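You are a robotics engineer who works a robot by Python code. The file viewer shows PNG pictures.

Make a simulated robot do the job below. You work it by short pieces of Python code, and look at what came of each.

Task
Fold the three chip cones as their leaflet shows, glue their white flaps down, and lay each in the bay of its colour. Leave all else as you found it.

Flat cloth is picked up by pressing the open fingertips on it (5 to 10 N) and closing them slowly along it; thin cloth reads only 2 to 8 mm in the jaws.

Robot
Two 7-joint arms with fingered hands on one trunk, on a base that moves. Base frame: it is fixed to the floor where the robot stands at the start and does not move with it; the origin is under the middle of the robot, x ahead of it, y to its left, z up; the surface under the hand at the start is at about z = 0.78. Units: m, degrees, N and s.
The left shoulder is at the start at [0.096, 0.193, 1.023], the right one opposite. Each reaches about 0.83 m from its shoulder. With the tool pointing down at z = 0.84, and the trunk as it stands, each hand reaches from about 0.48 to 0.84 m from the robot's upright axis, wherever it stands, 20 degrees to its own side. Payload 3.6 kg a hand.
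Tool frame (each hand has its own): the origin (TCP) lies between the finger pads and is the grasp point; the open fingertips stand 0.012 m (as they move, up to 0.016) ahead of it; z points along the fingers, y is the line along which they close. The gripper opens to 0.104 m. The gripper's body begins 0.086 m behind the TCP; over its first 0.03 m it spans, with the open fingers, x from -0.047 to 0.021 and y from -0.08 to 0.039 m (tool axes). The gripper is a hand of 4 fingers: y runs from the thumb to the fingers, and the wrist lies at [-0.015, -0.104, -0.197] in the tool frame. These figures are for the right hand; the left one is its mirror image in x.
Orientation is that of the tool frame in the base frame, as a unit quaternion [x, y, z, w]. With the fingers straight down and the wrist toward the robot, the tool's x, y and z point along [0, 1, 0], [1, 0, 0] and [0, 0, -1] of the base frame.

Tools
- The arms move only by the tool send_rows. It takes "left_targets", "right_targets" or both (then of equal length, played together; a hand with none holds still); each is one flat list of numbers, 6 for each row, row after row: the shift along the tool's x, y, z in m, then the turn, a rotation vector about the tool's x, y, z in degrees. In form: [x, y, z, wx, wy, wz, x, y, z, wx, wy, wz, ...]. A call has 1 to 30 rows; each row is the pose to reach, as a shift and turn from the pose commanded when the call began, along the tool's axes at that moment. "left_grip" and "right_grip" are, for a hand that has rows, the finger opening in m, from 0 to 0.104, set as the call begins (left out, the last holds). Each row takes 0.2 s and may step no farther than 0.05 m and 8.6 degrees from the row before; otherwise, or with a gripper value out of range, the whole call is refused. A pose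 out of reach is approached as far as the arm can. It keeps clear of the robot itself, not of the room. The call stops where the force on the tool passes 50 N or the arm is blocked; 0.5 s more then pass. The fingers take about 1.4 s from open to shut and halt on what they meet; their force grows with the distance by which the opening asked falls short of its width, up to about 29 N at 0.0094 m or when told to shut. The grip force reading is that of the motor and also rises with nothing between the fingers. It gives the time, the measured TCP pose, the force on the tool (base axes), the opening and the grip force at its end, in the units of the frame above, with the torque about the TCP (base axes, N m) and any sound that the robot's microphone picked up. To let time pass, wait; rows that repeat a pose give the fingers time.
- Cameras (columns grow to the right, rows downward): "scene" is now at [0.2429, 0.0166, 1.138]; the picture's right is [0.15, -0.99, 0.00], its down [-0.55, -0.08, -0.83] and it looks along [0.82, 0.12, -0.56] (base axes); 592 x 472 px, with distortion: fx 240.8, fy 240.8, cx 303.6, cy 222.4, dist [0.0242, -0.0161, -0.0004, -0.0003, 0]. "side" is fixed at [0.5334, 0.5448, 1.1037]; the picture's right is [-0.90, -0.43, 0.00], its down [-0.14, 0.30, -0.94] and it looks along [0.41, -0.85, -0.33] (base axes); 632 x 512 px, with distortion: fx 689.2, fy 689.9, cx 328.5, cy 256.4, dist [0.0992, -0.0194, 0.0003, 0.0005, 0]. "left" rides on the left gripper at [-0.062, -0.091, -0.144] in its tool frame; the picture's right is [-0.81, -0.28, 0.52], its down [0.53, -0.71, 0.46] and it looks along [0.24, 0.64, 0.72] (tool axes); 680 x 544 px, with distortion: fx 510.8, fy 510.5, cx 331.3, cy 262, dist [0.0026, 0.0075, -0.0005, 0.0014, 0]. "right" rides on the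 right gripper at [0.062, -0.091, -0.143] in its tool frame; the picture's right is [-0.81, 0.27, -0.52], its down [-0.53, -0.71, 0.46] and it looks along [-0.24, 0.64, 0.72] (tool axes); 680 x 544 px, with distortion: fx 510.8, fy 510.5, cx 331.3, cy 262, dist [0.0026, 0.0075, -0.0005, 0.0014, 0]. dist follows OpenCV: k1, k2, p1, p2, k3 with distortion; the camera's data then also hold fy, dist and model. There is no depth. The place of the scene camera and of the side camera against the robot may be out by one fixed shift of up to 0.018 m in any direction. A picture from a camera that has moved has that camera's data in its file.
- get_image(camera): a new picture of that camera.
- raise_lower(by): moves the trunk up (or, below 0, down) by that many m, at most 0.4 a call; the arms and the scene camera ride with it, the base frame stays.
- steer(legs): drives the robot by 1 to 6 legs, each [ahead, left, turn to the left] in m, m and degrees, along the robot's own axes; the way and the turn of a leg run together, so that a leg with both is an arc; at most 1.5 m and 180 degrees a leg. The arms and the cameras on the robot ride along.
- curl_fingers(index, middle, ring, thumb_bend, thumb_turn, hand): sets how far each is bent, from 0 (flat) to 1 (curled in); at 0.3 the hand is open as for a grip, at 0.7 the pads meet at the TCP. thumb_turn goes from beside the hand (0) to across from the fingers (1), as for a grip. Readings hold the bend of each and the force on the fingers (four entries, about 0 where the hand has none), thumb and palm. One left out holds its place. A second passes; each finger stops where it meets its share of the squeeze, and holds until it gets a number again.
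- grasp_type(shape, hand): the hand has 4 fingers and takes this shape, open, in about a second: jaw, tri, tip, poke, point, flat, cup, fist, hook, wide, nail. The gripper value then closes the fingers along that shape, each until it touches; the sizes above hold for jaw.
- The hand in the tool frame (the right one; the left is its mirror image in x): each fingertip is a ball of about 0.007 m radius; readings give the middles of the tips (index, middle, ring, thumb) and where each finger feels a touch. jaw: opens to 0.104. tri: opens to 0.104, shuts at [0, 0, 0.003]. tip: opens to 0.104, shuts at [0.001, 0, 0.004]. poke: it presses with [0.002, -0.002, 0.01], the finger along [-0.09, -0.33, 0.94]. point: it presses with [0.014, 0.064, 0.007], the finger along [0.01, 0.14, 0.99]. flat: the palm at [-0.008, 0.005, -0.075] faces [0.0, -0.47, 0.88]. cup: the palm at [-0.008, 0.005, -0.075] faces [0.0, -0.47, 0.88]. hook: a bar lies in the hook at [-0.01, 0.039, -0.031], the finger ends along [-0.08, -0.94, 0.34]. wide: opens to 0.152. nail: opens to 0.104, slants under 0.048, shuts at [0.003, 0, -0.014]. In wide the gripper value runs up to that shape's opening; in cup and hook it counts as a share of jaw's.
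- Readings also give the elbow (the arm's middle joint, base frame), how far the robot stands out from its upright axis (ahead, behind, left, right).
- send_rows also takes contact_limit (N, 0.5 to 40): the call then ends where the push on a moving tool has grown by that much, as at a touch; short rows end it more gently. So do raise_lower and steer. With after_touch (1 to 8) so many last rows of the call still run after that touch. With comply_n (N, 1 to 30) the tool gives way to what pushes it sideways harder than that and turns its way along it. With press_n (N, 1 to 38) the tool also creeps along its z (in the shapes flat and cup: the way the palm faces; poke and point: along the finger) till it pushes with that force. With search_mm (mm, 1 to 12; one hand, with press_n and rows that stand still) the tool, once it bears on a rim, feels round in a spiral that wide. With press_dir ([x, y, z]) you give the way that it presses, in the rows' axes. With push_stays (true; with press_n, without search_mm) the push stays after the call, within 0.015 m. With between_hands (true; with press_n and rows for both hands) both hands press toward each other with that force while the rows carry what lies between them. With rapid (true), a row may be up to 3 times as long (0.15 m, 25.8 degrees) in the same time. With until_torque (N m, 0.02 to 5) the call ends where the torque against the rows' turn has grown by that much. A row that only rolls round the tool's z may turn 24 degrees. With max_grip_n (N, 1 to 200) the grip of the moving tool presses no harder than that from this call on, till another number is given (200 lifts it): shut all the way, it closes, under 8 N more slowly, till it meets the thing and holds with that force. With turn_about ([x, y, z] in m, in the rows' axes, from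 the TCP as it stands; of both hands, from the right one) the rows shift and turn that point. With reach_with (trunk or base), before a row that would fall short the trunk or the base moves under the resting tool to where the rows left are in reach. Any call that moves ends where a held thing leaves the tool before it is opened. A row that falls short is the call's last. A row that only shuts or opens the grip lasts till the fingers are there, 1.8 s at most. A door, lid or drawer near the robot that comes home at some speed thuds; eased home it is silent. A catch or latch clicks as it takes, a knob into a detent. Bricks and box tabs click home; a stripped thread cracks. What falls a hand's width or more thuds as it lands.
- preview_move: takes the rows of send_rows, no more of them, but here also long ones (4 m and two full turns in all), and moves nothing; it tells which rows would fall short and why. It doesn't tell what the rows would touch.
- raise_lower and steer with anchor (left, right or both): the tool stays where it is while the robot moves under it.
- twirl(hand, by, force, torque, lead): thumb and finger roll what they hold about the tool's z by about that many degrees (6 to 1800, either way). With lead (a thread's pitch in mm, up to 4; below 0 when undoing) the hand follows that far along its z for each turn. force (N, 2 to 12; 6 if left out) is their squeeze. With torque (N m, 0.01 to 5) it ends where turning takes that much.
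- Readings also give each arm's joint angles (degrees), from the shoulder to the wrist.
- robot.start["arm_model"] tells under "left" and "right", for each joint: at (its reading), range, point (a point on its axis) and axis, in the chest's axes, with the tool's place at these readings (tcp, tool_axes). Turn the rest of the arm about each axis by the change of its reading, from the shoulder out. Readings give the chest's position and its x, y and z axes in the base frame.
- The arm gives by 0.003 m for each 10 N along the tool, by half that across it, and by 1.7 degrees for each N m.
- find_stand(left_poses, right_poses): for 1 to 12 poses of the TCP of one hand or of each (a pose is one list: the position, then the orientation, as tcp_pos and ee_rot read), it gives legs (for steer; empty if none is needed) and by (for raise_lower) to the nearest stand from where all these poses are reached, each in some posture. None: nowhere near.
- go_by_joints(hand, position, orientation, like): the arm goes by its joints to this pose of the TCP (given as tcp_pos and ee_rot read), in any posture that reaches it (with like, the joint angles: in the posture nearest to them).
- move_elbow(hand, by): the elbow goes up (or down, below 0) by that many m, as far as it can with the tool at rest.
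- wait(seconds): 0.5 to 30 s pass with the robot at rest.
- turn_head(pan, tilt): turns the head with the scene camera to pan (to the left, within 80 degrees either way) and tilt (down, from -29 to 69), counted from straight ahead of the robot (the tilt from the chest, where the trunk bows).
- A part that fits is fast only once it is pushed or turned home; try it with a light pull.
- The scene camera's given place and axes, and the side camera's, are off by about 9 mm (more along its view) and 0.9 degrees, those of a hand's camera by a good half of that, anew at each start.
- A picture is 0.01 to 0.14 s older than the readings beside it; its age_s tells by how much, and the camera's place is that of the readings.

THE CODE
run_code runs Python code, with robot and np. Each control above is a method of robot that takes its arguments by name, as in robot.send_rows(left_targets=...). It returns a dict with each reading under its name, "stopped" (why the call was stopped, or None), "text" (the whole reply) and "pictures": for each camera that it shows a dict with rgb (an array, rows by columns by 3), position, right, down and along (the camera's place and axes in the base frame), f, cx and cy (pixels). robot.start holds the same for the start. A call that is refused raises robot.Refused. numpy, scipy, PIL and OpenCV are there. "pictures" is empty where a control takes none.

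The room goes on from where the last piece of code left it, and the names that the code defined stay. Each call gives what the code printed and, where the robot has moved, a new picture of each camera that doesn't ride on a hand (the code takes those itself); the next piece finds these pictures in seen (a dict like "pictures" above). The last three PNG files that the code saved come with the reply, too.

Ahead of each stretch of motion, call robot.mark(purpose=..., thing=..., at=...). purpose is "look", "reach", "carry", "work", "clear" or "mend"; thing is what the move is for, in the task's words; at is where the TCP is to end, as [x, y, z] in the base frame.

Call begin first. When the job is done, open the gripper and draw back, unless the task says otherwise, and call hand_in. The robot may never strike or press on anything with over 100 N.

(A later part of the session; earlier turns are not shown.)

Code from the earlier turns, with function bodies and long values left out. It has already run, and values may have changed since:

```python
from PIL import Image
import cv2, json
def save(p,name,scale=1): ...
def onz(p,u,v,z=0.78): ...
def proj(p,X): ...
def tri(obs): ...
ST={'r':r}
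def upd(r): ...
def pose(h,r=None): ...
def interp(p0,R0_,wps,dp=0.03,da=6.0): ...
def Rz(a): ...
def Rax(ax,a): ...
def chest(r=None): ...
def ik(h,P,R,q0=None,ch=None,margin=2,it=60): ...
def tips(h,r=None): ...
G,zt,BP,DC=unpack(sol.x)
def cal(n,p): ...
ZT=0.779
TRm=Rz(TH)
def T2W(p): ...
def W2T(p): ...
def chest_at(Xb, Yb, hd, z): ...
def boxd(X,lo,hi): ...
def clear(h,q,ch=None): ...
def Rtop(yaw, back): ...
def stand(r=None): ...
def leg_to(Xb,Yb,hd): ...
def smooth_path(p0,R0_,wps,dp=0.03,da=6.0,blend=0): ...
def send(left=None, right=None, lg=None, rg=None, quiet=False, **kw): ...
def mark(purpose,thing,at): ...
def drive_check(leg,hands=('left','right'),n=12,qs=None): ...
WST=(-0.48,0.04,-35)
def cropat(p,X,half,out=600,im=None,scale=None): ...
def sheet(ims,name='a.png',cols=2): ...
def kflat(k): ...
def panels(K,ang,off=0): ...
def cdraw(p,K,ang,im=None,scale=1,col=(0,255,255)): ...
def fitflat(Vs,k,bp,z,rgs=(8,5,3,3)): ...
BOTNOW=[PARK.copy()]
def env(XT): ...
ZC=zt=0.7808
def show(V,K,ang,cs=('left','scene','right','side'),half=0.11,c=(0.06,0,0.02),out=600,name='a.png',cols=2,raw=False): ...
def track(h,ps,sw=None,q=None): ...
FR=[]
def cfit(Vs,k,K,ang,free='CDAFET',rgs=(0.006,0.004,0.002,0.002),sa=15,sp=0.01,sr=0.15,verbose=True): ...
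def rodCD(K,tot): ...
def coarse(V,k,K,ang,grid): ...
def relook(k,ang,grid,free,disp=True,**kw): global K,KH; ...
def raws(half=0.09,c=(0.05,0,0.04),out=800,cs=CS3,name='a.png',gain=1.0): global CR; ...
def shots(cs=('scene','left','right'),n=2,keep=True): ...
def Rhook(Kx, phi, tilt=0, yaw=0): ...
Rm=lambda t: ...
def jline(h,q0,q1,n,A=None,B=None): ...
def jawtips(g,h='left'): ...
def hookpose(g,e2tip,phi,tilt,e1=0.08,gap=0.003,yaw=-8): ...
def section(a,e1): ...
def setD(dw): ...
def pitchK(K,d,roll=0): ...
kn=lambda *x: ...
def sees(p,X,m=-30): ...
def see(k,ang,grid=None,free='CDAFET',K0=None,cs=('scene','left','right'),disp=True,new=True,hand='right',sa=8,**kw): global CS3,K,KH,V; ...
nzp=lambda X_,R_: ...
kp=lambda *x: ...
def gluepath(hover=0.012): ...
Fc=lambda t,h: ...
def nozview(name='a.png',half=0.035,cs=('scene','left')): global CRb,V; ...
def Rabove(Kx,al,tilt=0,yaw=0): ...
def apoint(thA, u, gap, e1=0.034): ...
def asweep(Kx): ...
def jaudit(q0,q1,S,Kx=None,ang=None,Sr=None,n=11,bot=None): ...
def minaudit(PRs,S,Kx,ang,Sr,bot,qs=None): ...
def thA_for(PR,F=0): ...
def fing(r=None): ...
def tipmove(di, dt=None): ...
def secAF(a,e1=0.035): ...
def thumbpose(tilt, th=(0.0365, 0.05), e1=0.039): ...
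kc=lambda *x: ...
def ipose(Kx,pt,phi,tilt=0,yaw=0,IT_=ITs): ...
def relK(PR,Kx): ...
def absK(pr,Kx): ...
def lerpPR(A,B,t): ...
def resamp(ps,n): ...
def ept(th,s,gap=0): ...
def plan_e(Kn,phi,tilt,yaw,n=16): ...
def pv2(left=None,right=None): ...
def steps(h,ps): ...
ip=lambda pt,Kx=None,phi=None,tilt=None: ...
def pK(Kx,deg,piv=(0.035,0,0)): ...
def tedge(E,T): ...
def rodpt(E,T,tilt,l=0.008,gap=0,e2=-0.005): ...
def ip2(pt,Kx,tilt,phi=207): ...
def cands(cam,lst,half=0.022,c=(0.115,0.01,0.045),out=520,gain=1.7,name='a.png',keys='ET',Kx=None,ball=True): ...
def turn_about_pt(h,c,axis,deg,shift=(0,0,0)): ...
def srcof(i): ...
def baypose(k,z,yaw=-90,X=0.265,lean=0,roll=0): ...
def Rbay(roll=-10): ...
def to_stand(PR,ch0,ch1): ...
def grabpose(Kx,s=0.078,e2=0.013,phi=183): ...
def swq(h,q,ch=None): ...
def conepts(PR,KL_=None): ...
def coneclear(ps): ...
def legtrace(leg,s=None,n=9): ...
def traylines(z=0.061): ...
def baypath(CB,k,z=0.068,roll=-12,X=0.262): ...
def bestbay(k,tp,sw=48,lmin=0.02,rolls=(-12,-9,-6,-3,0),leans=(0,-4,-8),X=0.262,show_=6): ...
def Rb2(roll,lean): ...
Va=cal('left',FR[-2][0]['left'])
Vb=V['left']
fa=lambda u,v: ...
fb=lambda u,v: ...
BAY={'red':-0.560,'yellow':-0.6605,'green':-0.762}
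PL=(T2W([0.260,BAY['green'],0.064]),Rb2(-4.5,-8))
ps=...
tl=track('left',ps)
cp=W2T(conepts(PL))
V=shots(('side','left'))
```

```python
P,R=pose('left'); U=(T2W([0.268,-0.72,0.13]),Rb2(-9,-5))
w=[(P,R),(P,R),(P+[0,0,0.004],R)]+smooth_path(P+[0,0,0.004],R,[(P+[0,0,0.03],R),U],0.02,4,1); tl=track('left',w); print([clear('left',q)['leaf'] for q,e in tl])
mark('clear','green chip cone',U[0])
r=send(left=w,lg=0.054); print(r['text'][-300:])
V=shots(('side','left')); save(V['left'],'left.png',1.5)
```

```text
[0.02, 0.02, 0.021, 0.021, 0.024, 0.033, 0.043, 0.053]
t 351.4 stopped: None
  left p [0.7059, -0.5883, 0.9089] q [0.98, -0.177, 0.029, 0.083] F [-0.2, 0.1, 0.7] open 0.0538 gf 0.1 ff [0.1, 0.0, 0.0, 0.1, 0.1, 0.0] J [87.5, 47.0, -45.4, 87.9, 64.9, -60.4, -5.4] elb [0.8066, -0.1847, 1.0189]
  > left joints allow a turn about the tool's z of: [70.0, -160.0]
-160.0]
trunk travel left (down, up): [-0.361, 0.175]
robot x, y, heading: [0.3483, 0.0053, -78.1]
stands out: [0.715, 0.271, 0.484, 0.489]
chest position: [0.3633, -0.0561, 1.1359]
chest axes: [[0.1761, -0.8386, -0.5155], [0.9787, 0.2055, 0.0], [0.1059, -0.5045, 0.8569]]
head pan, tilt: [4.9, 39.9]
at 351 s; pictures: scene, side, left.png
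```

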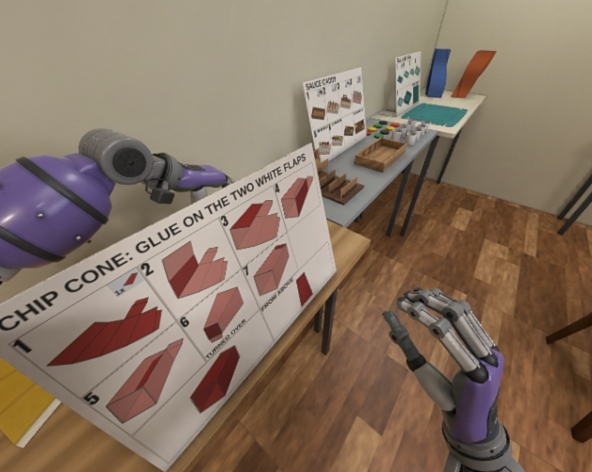

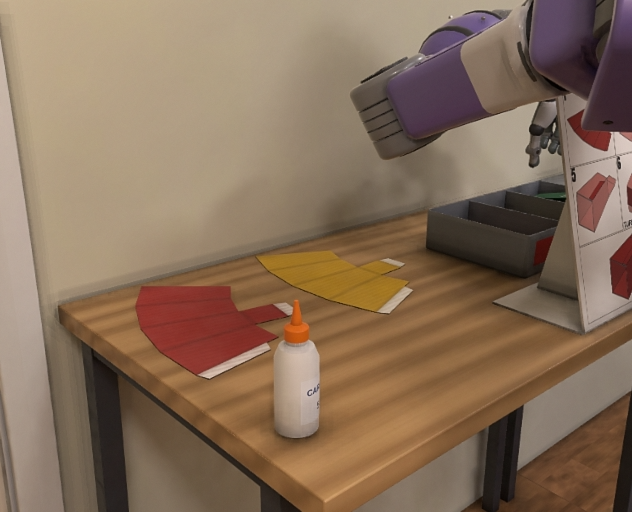

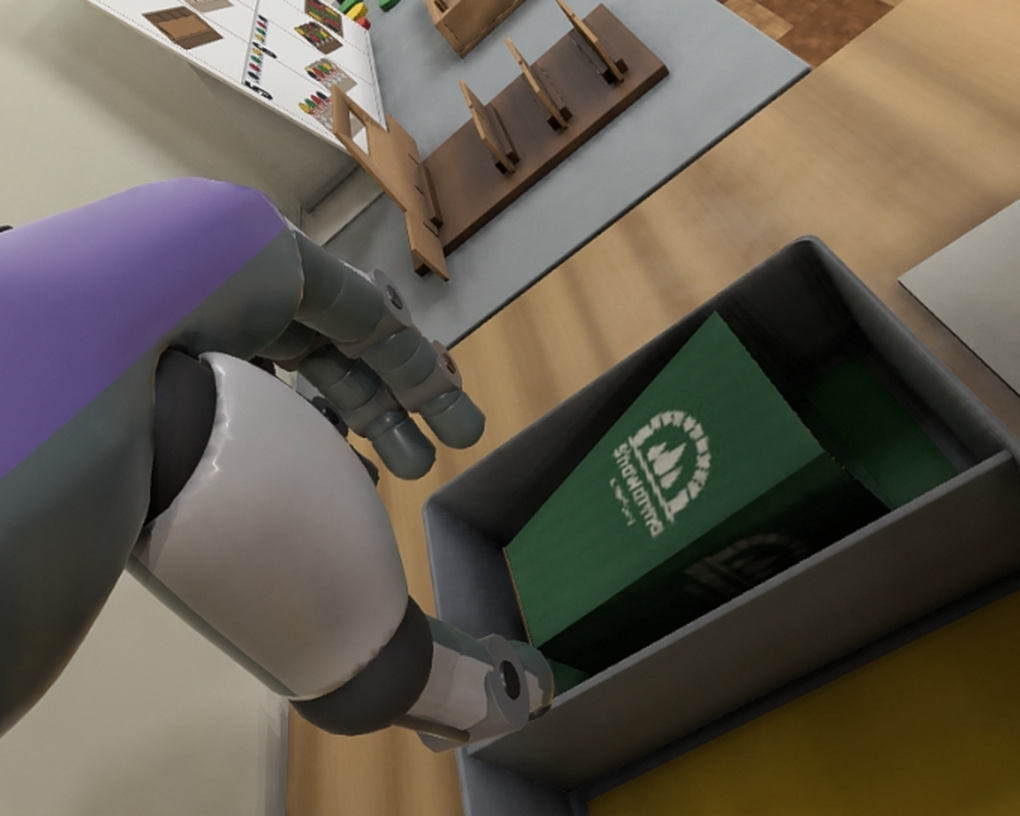

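```python
COM=np.array([0.072,0.021,0])
def KT(X,Y,yaw,z=None): return T2W([X,Y,zt-ZT if z is None else z]),TRm@Rz(yaw)
def KcT(X,Y,yaw): R=TRm@Rz(yaw); return T2W([X,Y,zt-ZT])-R@COM,R
def kinfo(Kx): o=W2T(Kx[0]); c=W2T(Kx[0]+Kx[1]@COM); M=TRm.T@Kx[1]; return o[:2].round(4),round(float(np.degrees(np.arctan2(M[1,0],M[0,0]))),1),c[:2].round(4)
def rim(Kx):
    Q=panels(Kx,np.zeros(6)); return W2T(np.vstack([q[i]+(q[(i+1)%4]-q[i])*t for q in Q.values() for i in range(4) for t in np.linspace(0,1,8)]))
def blankclear(Kx,other=None):
    X=rim(Kx); o=dict(foot=boxd(X,[0.015,-0.83,-0.01],[0.139,-0.402,0.01]).min(),tray=env(X)['tray'].min(),wall=0.478-X[:,0].max(),bottle=np.hypot(*(X[:,:2]-BOTNOW[0][:2]).T).min()-0.019)
    if other is not None: o['other']=np.linalg.norm(X[:,None,:2]-rim(other)[None,:,:2],axis=2).min()
    return {k:round(float(v),3) for k,v in o.items()}
RGf=Rz(-12)@np.array([[0,1,0],[1,0,0],[0,0,-1.]]).T
def gpose(Kx,h=0.0,Rf=RGf,tcp=(0.0611,0.0472)): return Kx[0]+Kx[1]@np.array([*tcp,0.007+h]),Kx[1]@Rf
def kpath(ws,step=0.015):
    from scipy.interpolate import PchipInterpolator
    ws=np.array(ws,float); s=np.r_[0,np.cumsum(np.hypot(np.linalg.norm(np.diff(ws[:,:2],axis=0),axis=1),0.08*np.radians(np.diff(ws[:,2]))))]
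    f=PchipInterpolator(s,ws); return [KcT(*x) for x in f(np.linspace(0,s[-1],int(np.ceil(s[-1]/step))+1)[1:])]
Ky=kflat('yellow'); Kr=kflat('red'); print(kinfo(Ky),kinfo(Kr),kinfo(KT(-0.055,-0.222,-28)),zt-ZT,ZC-ZT)
c0=kinfo(Ky)
way=[(*c0[2],c0[1]),(0.25,-0.312,-82),(0.17,-0.285,-70),(0.10,-0.26,-52),(0.05,-0.243,-36),(0.020,-0.237,-28)]
Ks=kpath(way); 
pre=smooth_path(*pose('left'),[(T2W([0.30,-0.55,0.13]),Rtop(-93,0)),gpose(Ky,0.08),gpose(Ky,0.03)],0.04,6,1); tl=track('left',pre); q=tl[-1][0]; print(q.round(),swq('left',q),min(clear('left',x)['leaf'] for x,e in tl),min(clear('left',x)['wall'] for x,e in tl))
chWs=to_stand(chest(),chest_at(*stand(),1.136),chest_at(*WST,1.136))
for Kx in Ks[1::2]:
    q,e,a_=ik('left',*gpose(Kx),q); qW=ik('left',*gpose(Kx),np.array([80,30,-20,90,60,-80,0.]),chWs)
    print(kinfo(Kx)[1:],blankclear(Kx,Kr),q.round(),round(e,3),clear('left',q)['bottle'],'| W',qW[0].round(),round(qW[1],3))
```

```text
(array([ 0.3069, -0.2531]), -86.4, array([ 0.3324, -0.3237])) (array([ 0.3185, -0.0331]), -100.3, array([ 0.3262, -0.1077])) (array([-0.055, -0.222]), -28.0, array([ 0.0184, -0.2373])) 0.0018000000000000238 0.0018000000000000238
[ 64. 102. -68.  87. 151. -46. -89.] 123 0.07 0.037
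(-85.5, array([ 0.3028, -0.321 ])) {'foot': 0.074, 'tray': 0.076, 'wall': 0.043, 'bottle': 0.227, 'other': 0.041} [ 64. 103. -74.  93. 155. -38. -93.] 0.0 0.202 | W [106.   4. -35.   4.  67. -59. -78.] 0.142
(-83.8, array([ 0.2739, -0.3166])) {'foot': 0.055, 'tray': 0.08, 'wall': 0.073, 'bottle': 0.216, 'other': 0.038} [ 64. 108. -78. 101. 157. -31. -94.] 0.0 0.191 | W [106.   4. -35.   4.  67. -59. -76.] 0.116
(-81.6, array([ 0.2455, -0.311 ])) {'foot': 0.042, 'tray': 0.084, 'wall': 0.104, 'bottle': 0.205, 'other': 0.033} [ 65. 111. -82. 109. 160. -25. -96.] 0.0 0.167 | W [106.   3. -35.   4.  68. -59. -74.] 0.089
(-78.3, array([ 0.2178, -0.3028])) {'foot': 0.033, 'tray': 0.092, 'wall': 0.135, 'bottle': 0.19, 'other': 0.025} [ 68. 115. -88. 116. 162. -19. -98.] 0.0 0.142 | W [106.   3. -35.   4.  68. -58. -70.] 0.059
(-73.9, array([ 0.1907, -0.2927])) {'foot': 0.037, 'tray': 0.101, 'wall': 0.167, 'bottle': 0.176, 'other': 0.014} [ 73. 119. -96. 123. 162. -13. -98.] 0.0 0.12 | W [106.   4. -35.   4.  68. -57. -66.] 0.026
(-68.8, array([ 0.1639, -0.2829])) {'foot': 0.028, 'tray': 0.111, 'wall': 0.2, 'bottle': 0.159, 'other': 0.002} [  77.  123. -103.  130.  162.   -7.  -98.] 0.0 0.106 | W [ 94.  11. -33.  32.  59. -62. -45.] 0.0
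(-62.5, array([ 0.1375, -0.2734])) {'foot': 0.025, 'tray': 0.121, 'wall': 0.236, 'bottle': 0.142, 'other': 0.027} [  82.  127. -112.  136.  162.   -0.  -99.] 0.0 0.086 | W [ 84.  17. -34.  57.  51. -65. -25.] 0.0
(-55.3, array([ 0.1114, -0.264 ])) {'foot': 0.032, 'tray': 0.135, 'wall': 0.265, 'bottle': 0.12, 'other': 0.035} [  87.  133. -121.  142.  161.    6. -100.] 0.0 0.069 | W [ 77.  20. -34.  73.  43. -68.  -8.] 0.0
(-47.6, array([ 0.0857, -0.2548])) {'foot': 0.046, 'tray': 0.15, 'wall': 0.29, 'bottle': 0.096, 'other': 0.057} [  95.  140. -132.  142.  162.    5. -104.] 0.01 0.047 | W [ 71.  22. -35.  86.  35. -71.   7.] 0.0
(-39.1, array([ 0.0602, -0.2458])) {'foot': 0.055, 'tray': 0.169, 'wall': 0.317, 'bottle': 0.064, 'other': 0.091} [  96.  145. -141.  142.  104.    8.  -50.] 0.02 0.04 | W [ 67.  23. -36.  96.  27. -77.  21.] 0.0
(-31.5, array([ 0.0337, -0.2394])) {'foot': 0.058, 'tray': 0.187, 'wall': 0.347, 'bottle': 0.044, 'other': 0.118} [  91.  145. -145.  142.   89.   14.  -31.] 0.028 0.042 | W [ 64.  23. -38. 103.  19. -83.  33.] 0.0
at 351 s; pictures: none, as the robot has not moved
```

```python
def ch_of(X,Y,hd): return to_stand(chest(),chest_at(*stand(),1.136),chest_at(X,Y,hd,1.136))
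def arc_stand(s0,s1,t):
    th=np.radians(s1[2]-s0[2]); d=(Rz(-s0[2])@np.array([s1[0]-s0[0],s1[1]-s0[1],0]))[:2]; Vf=lambda a:np.array([[np.sin(a),-(1-np.cos(a))],[1-np.cos(a),np.sin(a)]])/th
    l=np.linalg.solve(Vf(th),d); p=Rz(s0[2])[:2,:2]@Vf(th*t)@l; return np.array([s0[0]+p[0],s0[1]+p[1],s0[2]+np.degrees(th*t)])
way=[(*c0[2],c0[1]),(0.25,-0.314,-85),(0.19,-0.295,-80),(0.145,-0.277,-72),(0.10,-0.262,-56),(0.055,-0.247,-38),(0.020,-0.240,-28)]
Ks=kpath(way); print([min(blankclear(Kx,Kr)[k] for Kx in Ks) for k in ('foot','other','bottle')])
for tM in (0.3,0.42):
    MS=arc_stand(stand(),WST,tM); chM=ch_of(*MS); print('M',MS.round(3),legtrace(leg_to(*MS))[-1])
    HV=gpose(Ky,0.10); HB_=to_stand(HV,chM,chest()); print(W2T(HB_[0]))
    pre=smooth_path(*pose('left'),[HB_],0.04,6,0); tl=track('left',pre); q=tl[-1][0]; print(q.round(),swq('left',q),[min(clear('left',x)[k] for x,e in tl) for k in('leaf','wall')],drive_check(leg_to(*MS),qs={'left':q})['left'])
    for PR in interp(*HV,[gpose(Ky)],0.02): q,e,a_=ik('left',*PR,q,chM)
    print('start',q.round(),swq('left',q,chM),round(e,4),clear('left',q,chM))
    i0=[i for i,Kx in enumerate(Ks) if kinfo(Kx)[2][0]<0.15][0]
    for Kx in Ks[:i0+1]: q,e,a_=ik('left',*gpose(Kx),q,chM)
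    print('mid',kinfo(Ks[i0]),q.round(),swq('left',q,chM),round(e,4),clear('left',q,chM))
    for t in np.linspace(0,1,9)[1:]: chx=ch_of(*arc_stand(MS,WST,t)); q,e,a_=ik('left',*gpose(Ks[i0]),q,chx)
    print('W',q.round(),swq('left',q,chx),round(e,4),clear('left',q,chx)); mc=9
    for Kx in Ks[i0+1:]: q,e,a_=ik('left',*gpose(Kx),q,chx); mc=min(mc,clear('left',q,chx)['bottle'])
    print('end',q.round(),swq('left',q,chx),round(e,4),mc)
```

```text
[0.015, 0.006, 0.047]
M [ -0.327  -0.187 -50.4  ] [0.152, 0.344]
[ 0.385  -0.4973  0.1088]
[ 78.  69. -36.  71. 102. -76. -56.] 72 [0.068, -0.001] {'table': 0.176, 'wall': 0.005, 'leaf': 0.127, 'tray': 0.137, 'leg': 0.261, 'bottle': 0.116}
start [ 70.  64. -38.  64. 103. -66. -65.] 75 0.0 {'table': 0.061, 'wall': 0.037, 'leaf': 0.245, 'tray': 0.159, 'leg': 0.222, 'bottle': 0.079}
mid (array([ 0.1068, -0.2157]), -72.7, array([ 0.1482, -0.2782])) [ 38. 102. -46. 124.  80. -14.  -4.] 123 0.0001 {'table': 0.061, 'wall': 0.25, 'leaf': 0.15, 'tray': 0.208, 'leg': 0.167, 'bottle': 0.098}
W [ 94.  15. -44.  39.  69. -62. -44.] 48 0.0001 {'table': 0.061, 'wall': 0.25, 'leaf': 0.15, 'tray': 0.208, 'leg': 0.167, 'bottle': 0.031}
end [ 69.  28. -49. 106.  21. -83.  47.] 48 0.0 0.019
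M [ -0.349  -0.145 -47.76 ] [0.213, 0.325]
[ 0.3898 -0.5724  0.1088]
[ 92.  55. -41.  56.  94. -80. -58.] 60 [0.064, -0.011] {'table': 0.178, 'wall': -0.004, 'leaf': 0.079, 'tray': 0.132, 'leg': 0.254, 'bottle': 0.107}
start [ 84.  50. -41.  47.  95. -71. -69.] 63 0.0 {'table': 0.061, 'wall': 0.037, 'leaf': 0.245, 'tray': 0.159, 'leg': 0.211, 'bottle': 0.066}
mid (array([ 0.1068, -0.2157]), -72.7, array([ 0.1482, -0.2782])) [ 49.  85. -43. 117.  79. -34.  -8.] 99 0.0 {'table': 0.061, 'wall': 0.25, 'leaf': 0.15, 'tray': 0.207, 'leg': 0.167, 'bottle': 0.072}
W [ 95.  16. -49.  39.  73. -60. -43.] 51 0.0 {'table': 0.061, 'wall': 0.25, 'leaf': 0.15, 'tray': 0.207, 'leg': 0.167, 'bottle': 0.033}
end [ 73.  30. -54. 106.  23. -81.  51.] 54 0.0 0.022
at 351 s; pictures: none, as the robot has not moved
```

```python
rr_=rim(Kr)[:,:2]; from scipy.spatial import cKDTree
def score(way,tree):
    m=9
    for Kx in kpath(way,0.012):
        X=rim(Kx); m=min(m,boxd(X,[0.015,-0.83,-0.01],[0.139,-0.402,0.01]).min(),tree.query(X[:,:2])[0].min() if tree else 9,np.hypot(*(X[:,:2]-BOTNOW[0][:2]).T).min()-0.019)
    return m
tree=cKDTree(rr_); best=(score(way,tree),np.array(way)); rng=np.random.default_rng(0)
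for it in range(250):
    w_=best[1].copy(); w_[1:-1,1]+=rng.normal(0,0.003,5); w_[1:-1,2]+=rng.normal(0,1.5,5)
    if (np.diff(w_[:,2])<-0.5).any() or (np.diff(w_[:,1])<-0.002).any() or (np.diff(w_[:,2])>22).any(): continue
    s_=score(w_,tree)
    if s_>best[0]: best=(s_,w_)
print(best[0],best[1].round(3)); wayY=best[1]
MS=arc_stand(stand(),WST,0.36); chM=ch_of(*MS)
HB_=(T2W([0.315,-0.56,0.12]),to_stand(gpose(Ky,0.1),chM,chest())[1]); HB_=(HB_[0],lerpPR(pose('left'),HB_,0.6)[1])
pre=smooth_path(*pose('left'),[HB_],0.035,6,0); tl=track('left',pre); q=tl[-1][0]; print(q.round(),swq('left',q),[min(clear('left',x)[k] for x,e in tl) for k in('leaf','wall','tray')],drive_check(leg_to(*MS),qs={'left':q}))
HM=to_stand(HB_,chest(),chM); print(W2T(HM[0]))
for PR in interp(*HM,[gpose(Ky,0.05),gpose(Ky)],0.02): q,e,a_=ik('left',*PR,q,chM)
print('start',q.round(),swq('left',q,chM),round(e,4),clear('left',q,chM))
```

```text
0.015887524169666576 [[  0.332  -0.324 -86.4  ]
 [  0.25   -0.318 -85.785]
 [  0.19   -0.312 -79.764]
 [  0.145  -0.295 -58.398]
 [  0.1    -0.263 -48.492]
 [  0.055  -0.249 -38.7  ]
 [  0.02   -0.24  -28.   ]]
[ 75.  70. -37.  92.  94. -62. -32.] 75 [0.069, 0.084, 0.107] {'left': {'table': 0.184, 'wall': 0.09, 'leaf': 0.126, 'tray': 0.122, 'leg': 0.258, 'bottle': 0.114}, 'right': {'table': 0.226, 'wall': 0.665, 'leaf': 0.215, 'tray': 0.35, 'leg': 0.453, 'bottle': 0.485}}
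[ 0.2892 -0.3461  0.12  ]
start [ 77.  57. -39.  57.  98. -69. -66.] 69 0.0 {'table': 0.061, 'wall': 0.037, 'leaf': 0.245, 'tray': 0.159, 'leg': 0.212, 'bottle': 0.068}
at 351 s; pictures: none, as the robot has not moved
```

```python
mark('reach','yellow chip cone',gpose(Ky)[0])
r=send(left=pre,lg=0.104,max_grip_n=20,quiet=True); print(r['stopped'],r['left_joint angles'])
r=upd(robot.steer(legs=[leg_to(*MS)])); print(r['stopped'],stand())
r=upd(robot.grasp_type(shape='wide',hand='left'))
ps=smooth_path(*pose('left'),[gpose(Ky,0.035)],0.03,6); tl=track('left',ps); print([min(clear('left',x)[k] for x,e in tl) for k in('leaf','wall','tray')])
r=send(left=ps,lg=0.118); print(r['left_fingertips'],r['left_bend'],W2T(tips('left')))
V=shots(('side','scene','left')); BP['yellow']=fitflat([V['left'],V['side'],V['scene']],'yellow',BP['yellow'],zt,(8,5,3,3)); K=kflat('yellow'); print(kinfo(K),((tips('left')-K[0])@K[1]).round(4))
show(V,K,np.zeros(6),cs=('left','side','scene'),cols=3,out=600,half=0.13,c=(0.07,0.03,0))
```

```text
None [73.5, 69.8, -35.8, 92.3, 93.8, -62.4, -32.5]
None [ -0.3361  -0.1686 -48.7   ]
[0.193, 0.037, 0.169]
t 356.6 stopped: None
  left p [0.9386, -0.2376, 0.8212] q [0.967, -0.256, -0.004, -0.001] F [-0.1, 0.1, -0.1] open 0.122 gf 3.4 ff [0.0, 0.1, 0.0, 0.0, 0.0, 0.0] J [78.6, 57.9, -37.0, 59.7, 96.9, -73.4, -62.6] elb [0.8404, 0.0862, 1.0223]
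  > left joints allow a turn about the tool's z of: [30.0, -190.0]
[[-0.006, 0.0653, -0.0013], [0.0108, 0.065, -0.0001], [0.0268, 0.0677, -0.0041], [-0.0001, -0.066, -0.0035]] [0.28, 0.27, 0.25, 0.06, 1.0] [[ 0.3415 -0.3731  0.0436]
 [ 0.3581 -0.3753  0.0422]
 [ 0.3736 -0.3803  0.0461]
 [ 0.3669 -0.2441  0.0457]]
fit 117 113 0.33 [ 0.3057 -0.2529  0.0018] -86.11664025353372
(array([ 0.3057, -0.2529]), -86.1, array([ 0.3315, -0.3233])) [[ 0.1223  0.0276  0.0418]
 [ 0.1256  0.044   0.0404]
 [ 0.1317  0.0591  0.0443]
 [-0.0046  0.0616  0.0439]]
at 357 s; pictures: scene, side, a.png
```

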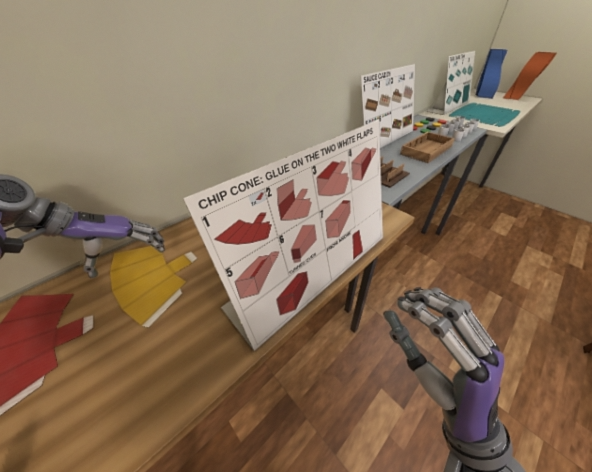

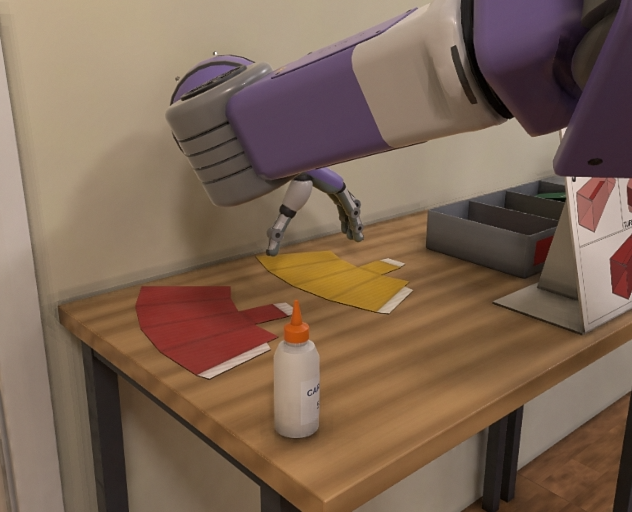

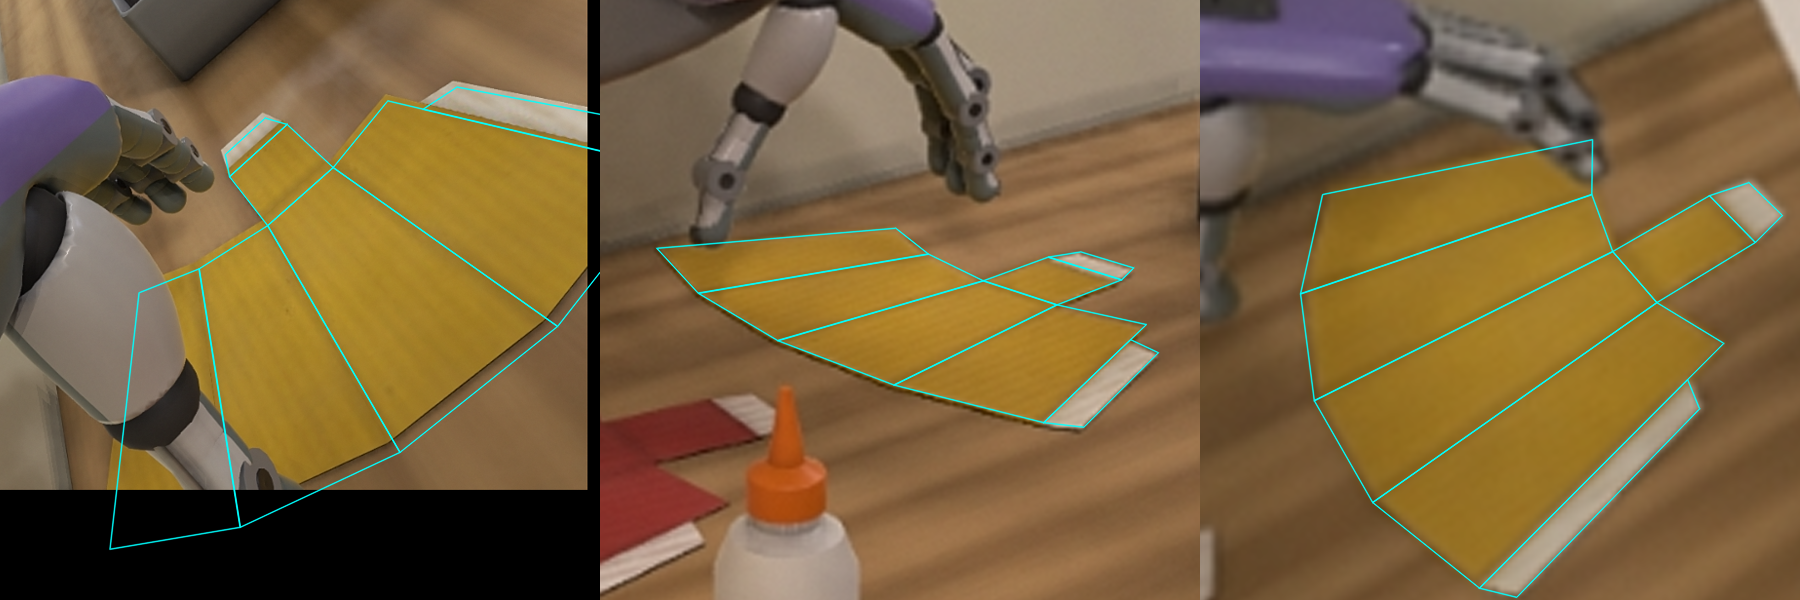

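```python
V=shots(('side','scene','left'))
for c in V:
    uv=proj(V[c],kp(0.06,-0.03,0))[0].round().astype(int); uv2=proj(V[c],kp(0.06,-0.16,0))[0].round().astype(int); hsv=cv2.cvtColor(V[c]['rgb'],cv2.COLOR_RGB2HSV)
    print(c,hsv[uv[1],uv[0]],hsv[min(uv2[1],hsv.shape[0]-1),min(uv2[0],hsv.shape[1]-1)],V[c].get('age_s'))
bl=fitflat([V['left']],'yellow',BP['yellow'],zt,(12,8,5,3,3)); Kl=(np.array([bl[0],bl[1],zt]),Rz(np.degrees(bl[2])))
print(kinfo(Kl),((tips('left')-Kl[0])@Kl[1]).round(4))
im=cdraw(V['left'],Kl,np.zeros(6),scale=1.6); im=np.array(im)
for t in tips('left'):
    uv=proj(V['left'],t)[0]*1.6; cv2.circle(im,(int(uv[0]),int(uv[1])),int(1.6*0.007*V['left']['f']/((t-V['left']['position'])@V['left']['along'])),(255,0,0),1)
Image.fromarray(im).save('a.png')
```

```text
side [ 19 189 171] [ 15 128 145] 0.085
scene [ 20 193 156] [ 16 137 128] 0.016
left [ 22 185 161] [ 16 113 147] 0.032
fit 62 62 0.33 [ 0.3073 -0.2572  0.0018] -86.69778168794673
(array([ 0.3073, -0.2572]), -86.7, array([ 0.3324, -0.3279])) [[ 0.1176  0.0275  0.0418]
 [ 0.1208  0.044   0.0404]
 [ 0.1267  0.0591  0.0443]
 [-0.0097  0.0602  0.0439]]
at 357 s; pictures: a.png
```

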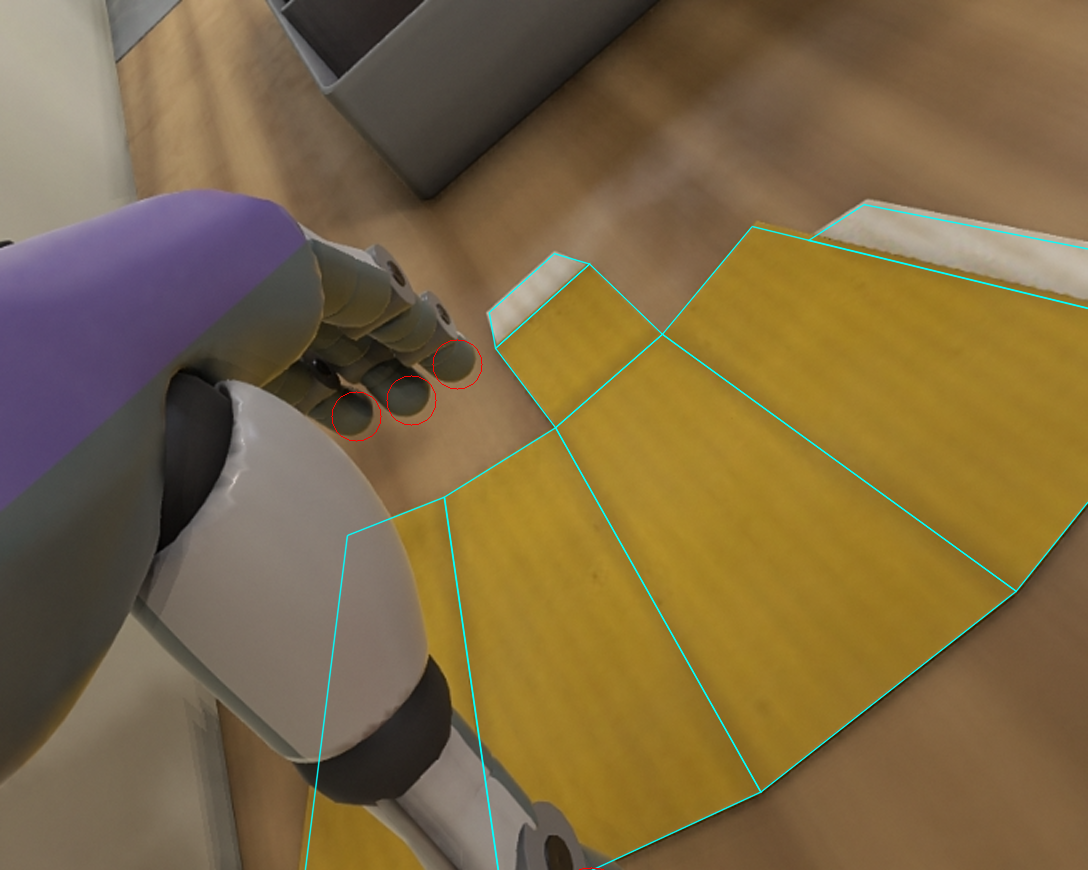

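```python
for dz in (-0.002,0,0.002,0.004,0.006):
    b_=fitflat([V['left']],'yellow',bl,zt+dz,(8,5,3,3))
Kc,ac=cfit([V['left']],'yellow',Kl,np.zeros(6),free='',rgs=(0.004,0.002,0.002)); print(W2T(Kc[0]),(TRm.T@Kc[1]).round(3),((tips('left')-Kc[0])@Kc[1]).round(4))
```

```text
fit 46 38 0.48 [ 0.3084 -0.2576 -0.0002] -87.15208189823505
fit 62 62 0.33 [ 0.3073 -0.2572  0.0018] -86.69891870457442
fit 74 66 0.72 [ 0.3059 -0.2566  0.0038] -86.23911596133382
fit 44 43 0.26 [ 0.3074 -0.2561  0.0058] -86.79585063297088
fit 55 47 0.3 [ 0.3073 -0.2523  0.0078] -86.8907843441365
fit [86] inl 1.0 ang {'C': 0.0, 'D': 0.0, 'A': 0.0, 'F': 0.0, 'E': 0.0, 'T': 0.0} sd [0.5 0.7 0.6]
[ 0.3064 -0.2562  0.0061] [[ 0.063  0.998 -0.003]
 [-0.998  0.063 -0.013]
 [-0.013  0.004  1.   ]] [[ 0.1183  0.0278  0.0389]
 [ 0.1216  0.0443  0.0375]
 [ 0.1276  0.0594  0.0414]
 [-0.0088  0.0613  0.0392]]
at 357 s; pictures: none, as the robot has not moved
```

```python
K=Kl; TPw=np.array(ST['r']['left_fingertips'])
RGf2=RGf@Rax([0,1,0],3.5)@Rax([1,0,0],-0.8)
print((TPw@RGf2.T).round(4))
def gpose2(Kx,h=0.0,idx=(0.1245,0.029),Rf=None):
    R=Kx[1]@(RGf2 if Rf is None else Rf); return Kx[0]+Kx[1]@np.array([*idx,0.007-0.0018+h])-R@TPw[0],R
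```

```text
[[ 0.0626 -0.0196  0.0018]
 [ 0.0658 -0.003   0.0017]
 [ 0.0717  0.0118  0.0067]
 [-0.0647  0.0135  0.0026]]
at 357 s; pictures: none, as the robot has not moved
```

```python
mark('reach','yellow chip cone',gpose2(K)[0])
r=send(left=interp(*pose('left'),[gpose2(K,0.008)],0.012,3))
def leftfit(k,K0_,name='a.png',cs=('left',),sc=1.6):
    global V
    V=shots(('side','scene','left')); b=fitflat([V[c] for c in cs],k,[*K0_[0][:2],np.arctan2(K0_[1][1,0],K0_[1][0,0])],zt,(12,8,5,3,3)); Kx=(np.array([b[0],b[1],zt]),Rz(np.degrees(b[2])))
    print(kinfo(Kx),'tips',((tips('left')-Kx[0])@Kx[1]).round(4).tolist())
    im=np.array(cdraw(V['left'],Kx,np.zeros(6),scale=sc))
    for t in tips('left'):
        uv=proj(V['left'],t)[0]*sc; cv2.circle(im,(int(uv[0]),int(uv[1])),int(sc*0.007*V['left']['f']/((t-V['left']['position'])@V['left']['along'])),(255,0,0),1)
    Image.fromarray(im).save(name); return Kx
K=leftfit('yellow',K); sheet([cropat(V[c],kp(0.06,0.04,0),0.09,700) for c in ('side','scene')],'b.png')
```

```text
t 358.4 stopped: None
  left p [0.9368, -0.2463, 0.7945] q [0.966, -0.256, 0.032, 0.014] F [0.0, -0.4, -1.3] open 0.1178 gf 0.0 ff [0.0, 0.1, 0.0, 0.0, 0.1, 0.1] J [73.8, 57.5, -36.1, 62.0, 95.8, -66.2, -64.9] elb [0.8351, 0.0917, 1.0064]
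  > left joints allow a turn about the tool's z of: [30.0, -200.0]
fit 67 59 0.59 [ 0.3062 -0.2564  0.0018] -86.00481264827695
(array([ 0.3062, -0.2564]), -86.0, array([ 0.3321, -0.3267])) tips [[0.1283, 0.0278, 0.0153], [0.1322, 0.0446, 0.0159], [0.137, 0.059, 0.0204], [0.0016, 0.0621, 0.0151]]
at 358 s; pictures: scene, side, a.png, b.png
```

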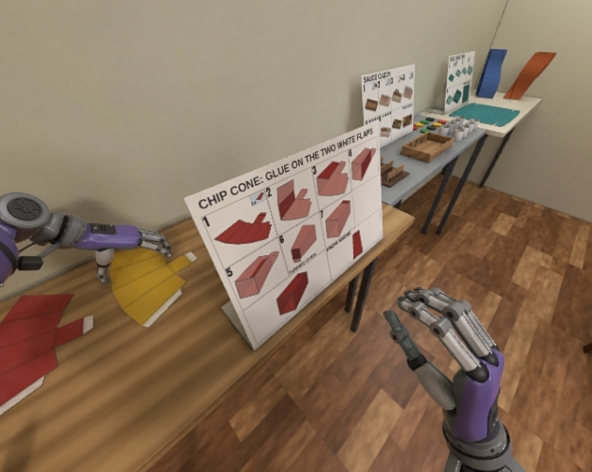

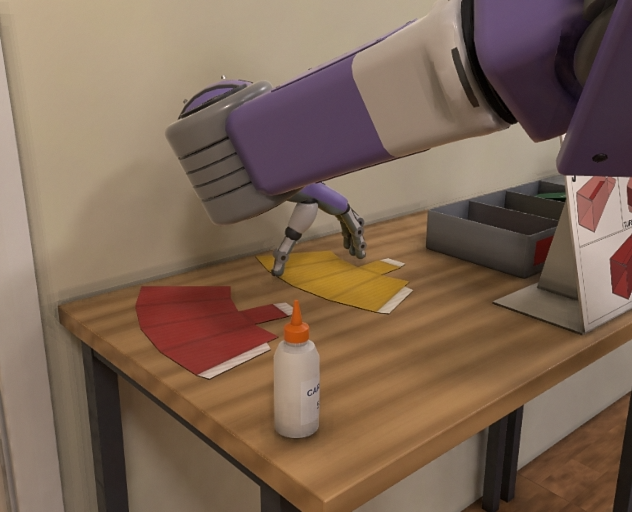

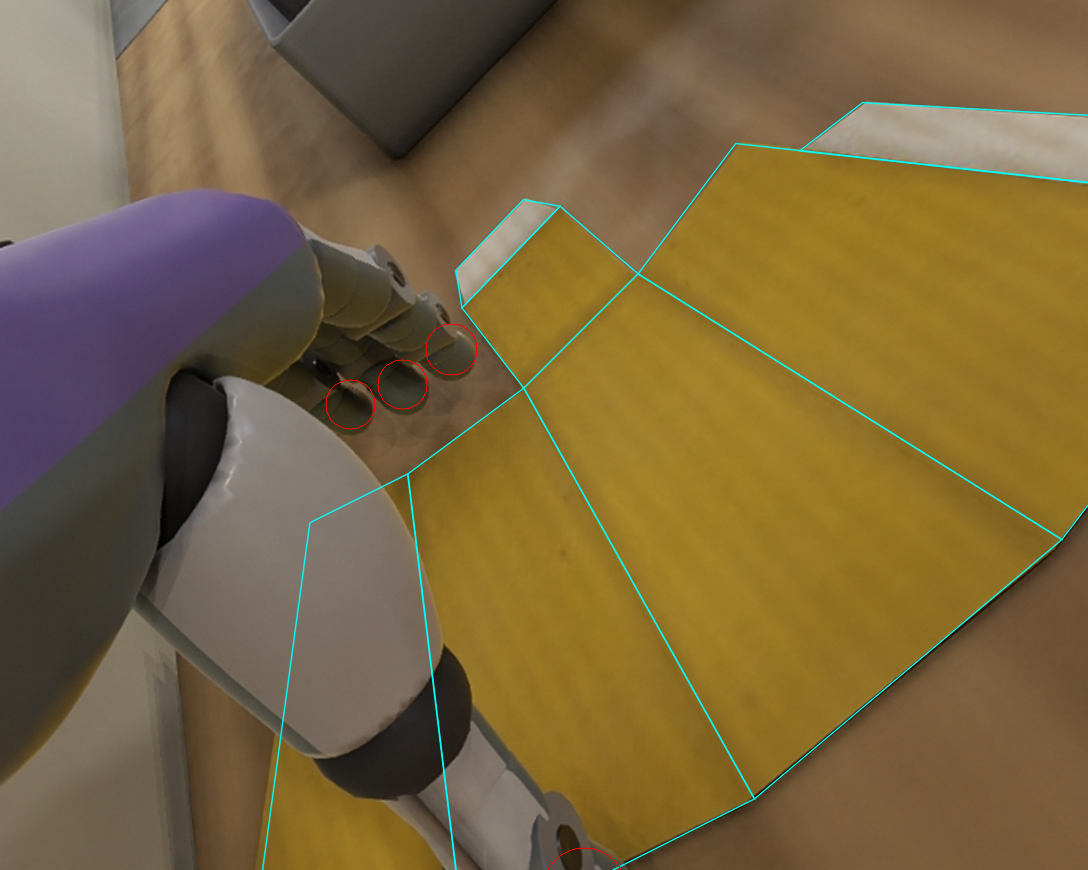

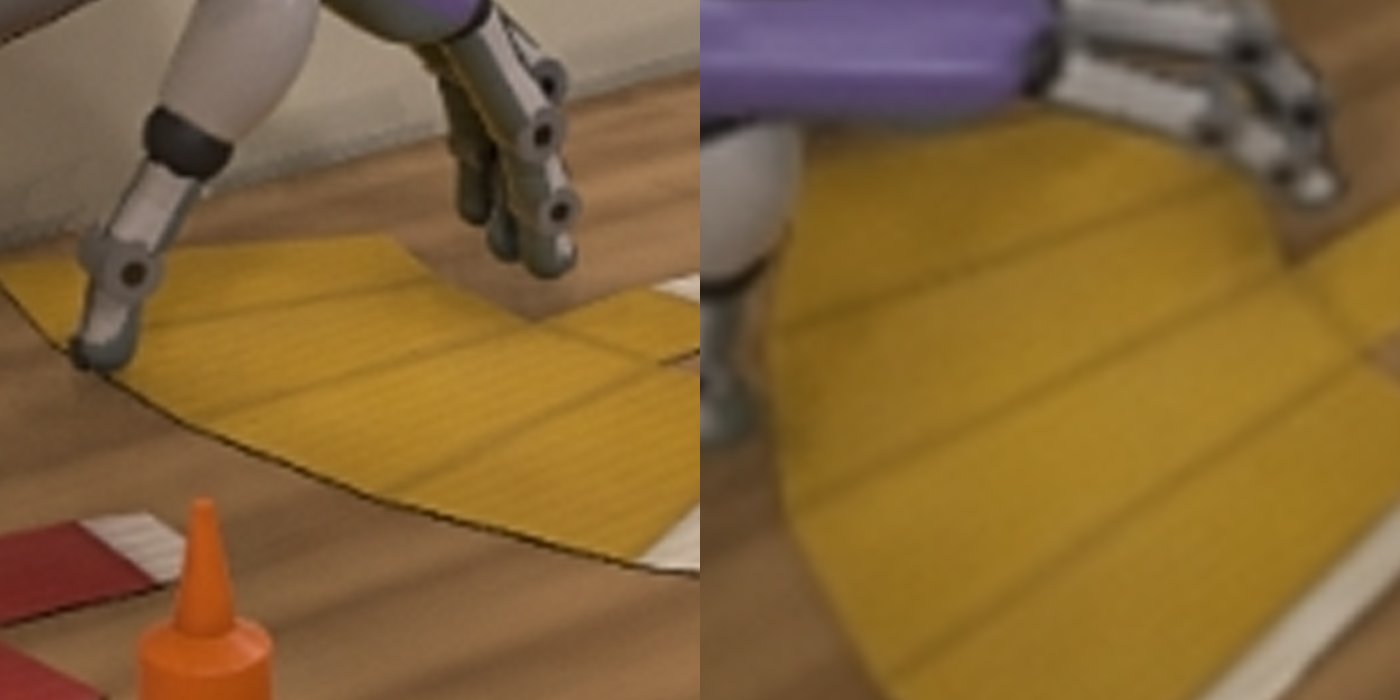

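```python
P,R=pose('left'); P1=P+K[1]@np.array([-0.0032,0.002,-0.005])
mark('reach','yellow chip cone',P1-[0,0,0.005])
r=send(left=interp(P,R,[(P1,R),(P1-[0,0,0.009],R)],0.002,3),contact_limit=2.5); print(r['left_fingertips'],r.get('left_touch'),W2T(tips('left')))
K=leftfit('yellow',K); sheet([cropat(V[c],kp(0.06,0.04,0),0.09,700) for c in ('side','scene')],'b.png')
```

```text
t 360.5 stopped: stopped in row 8 (left hand): the force on the tool changed by as much as was asked; the commanded pose now lies on the row's line, as far along as the tool got
  left p [0.9395, -0.2446, 0.7863] q [0.966, -0.256, 0.032, 0.014] F [-0.5, -0.4, 0.3] open 0.121 gf 0.0 ff [0.1, 0.4, 0.1, 0.1, 0.1, 0.0] J [73.5, 56.8, -35.9, 60.2, 95.9, -66.1, -66.5] elb [0.8377, 0.089, 1.0072]
  > left joints allow a turn about the tool's z of: [30.0, -190.0]
  > stopped in row 8 (left hand): the force on the tool changed by as much as was asked; the commanded pose now lies on the row's line, as far along as the tool got
[[-0.0059, 0.0659, -0.0013], [0.0114, 0.0661, -0.0007], [0.0268, 0.0677, -0.0041], [0.0004, -0.0661, -0.0027]] [None, [0.006, 0.0688, 0.0072], None, None] [[ 0.3447 -0.3798  0.0089]
 [ 0.3618 -0.3826  0.0095]
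 [ 0.3765 -0.3864  0.014 ]
 [ 0.3706 -0.2502  0.0093]]
fit 45 42 0.23 [ 0.3051 -0.2534  0.0018] -86.42965126992021
(array([ 0.3051, -0.2534]), -86.4, array([ 0.3306, -0.324 ])) tips [[0.1287, 0.0317, 0.0071], [0.1325, 0.0485, 0.0077], [0.1372, 0.063, 0.0122], [0.0009, 0.0655, 0.0075]]
at 360 s; pictures: scene, side, a.png, b.png
```

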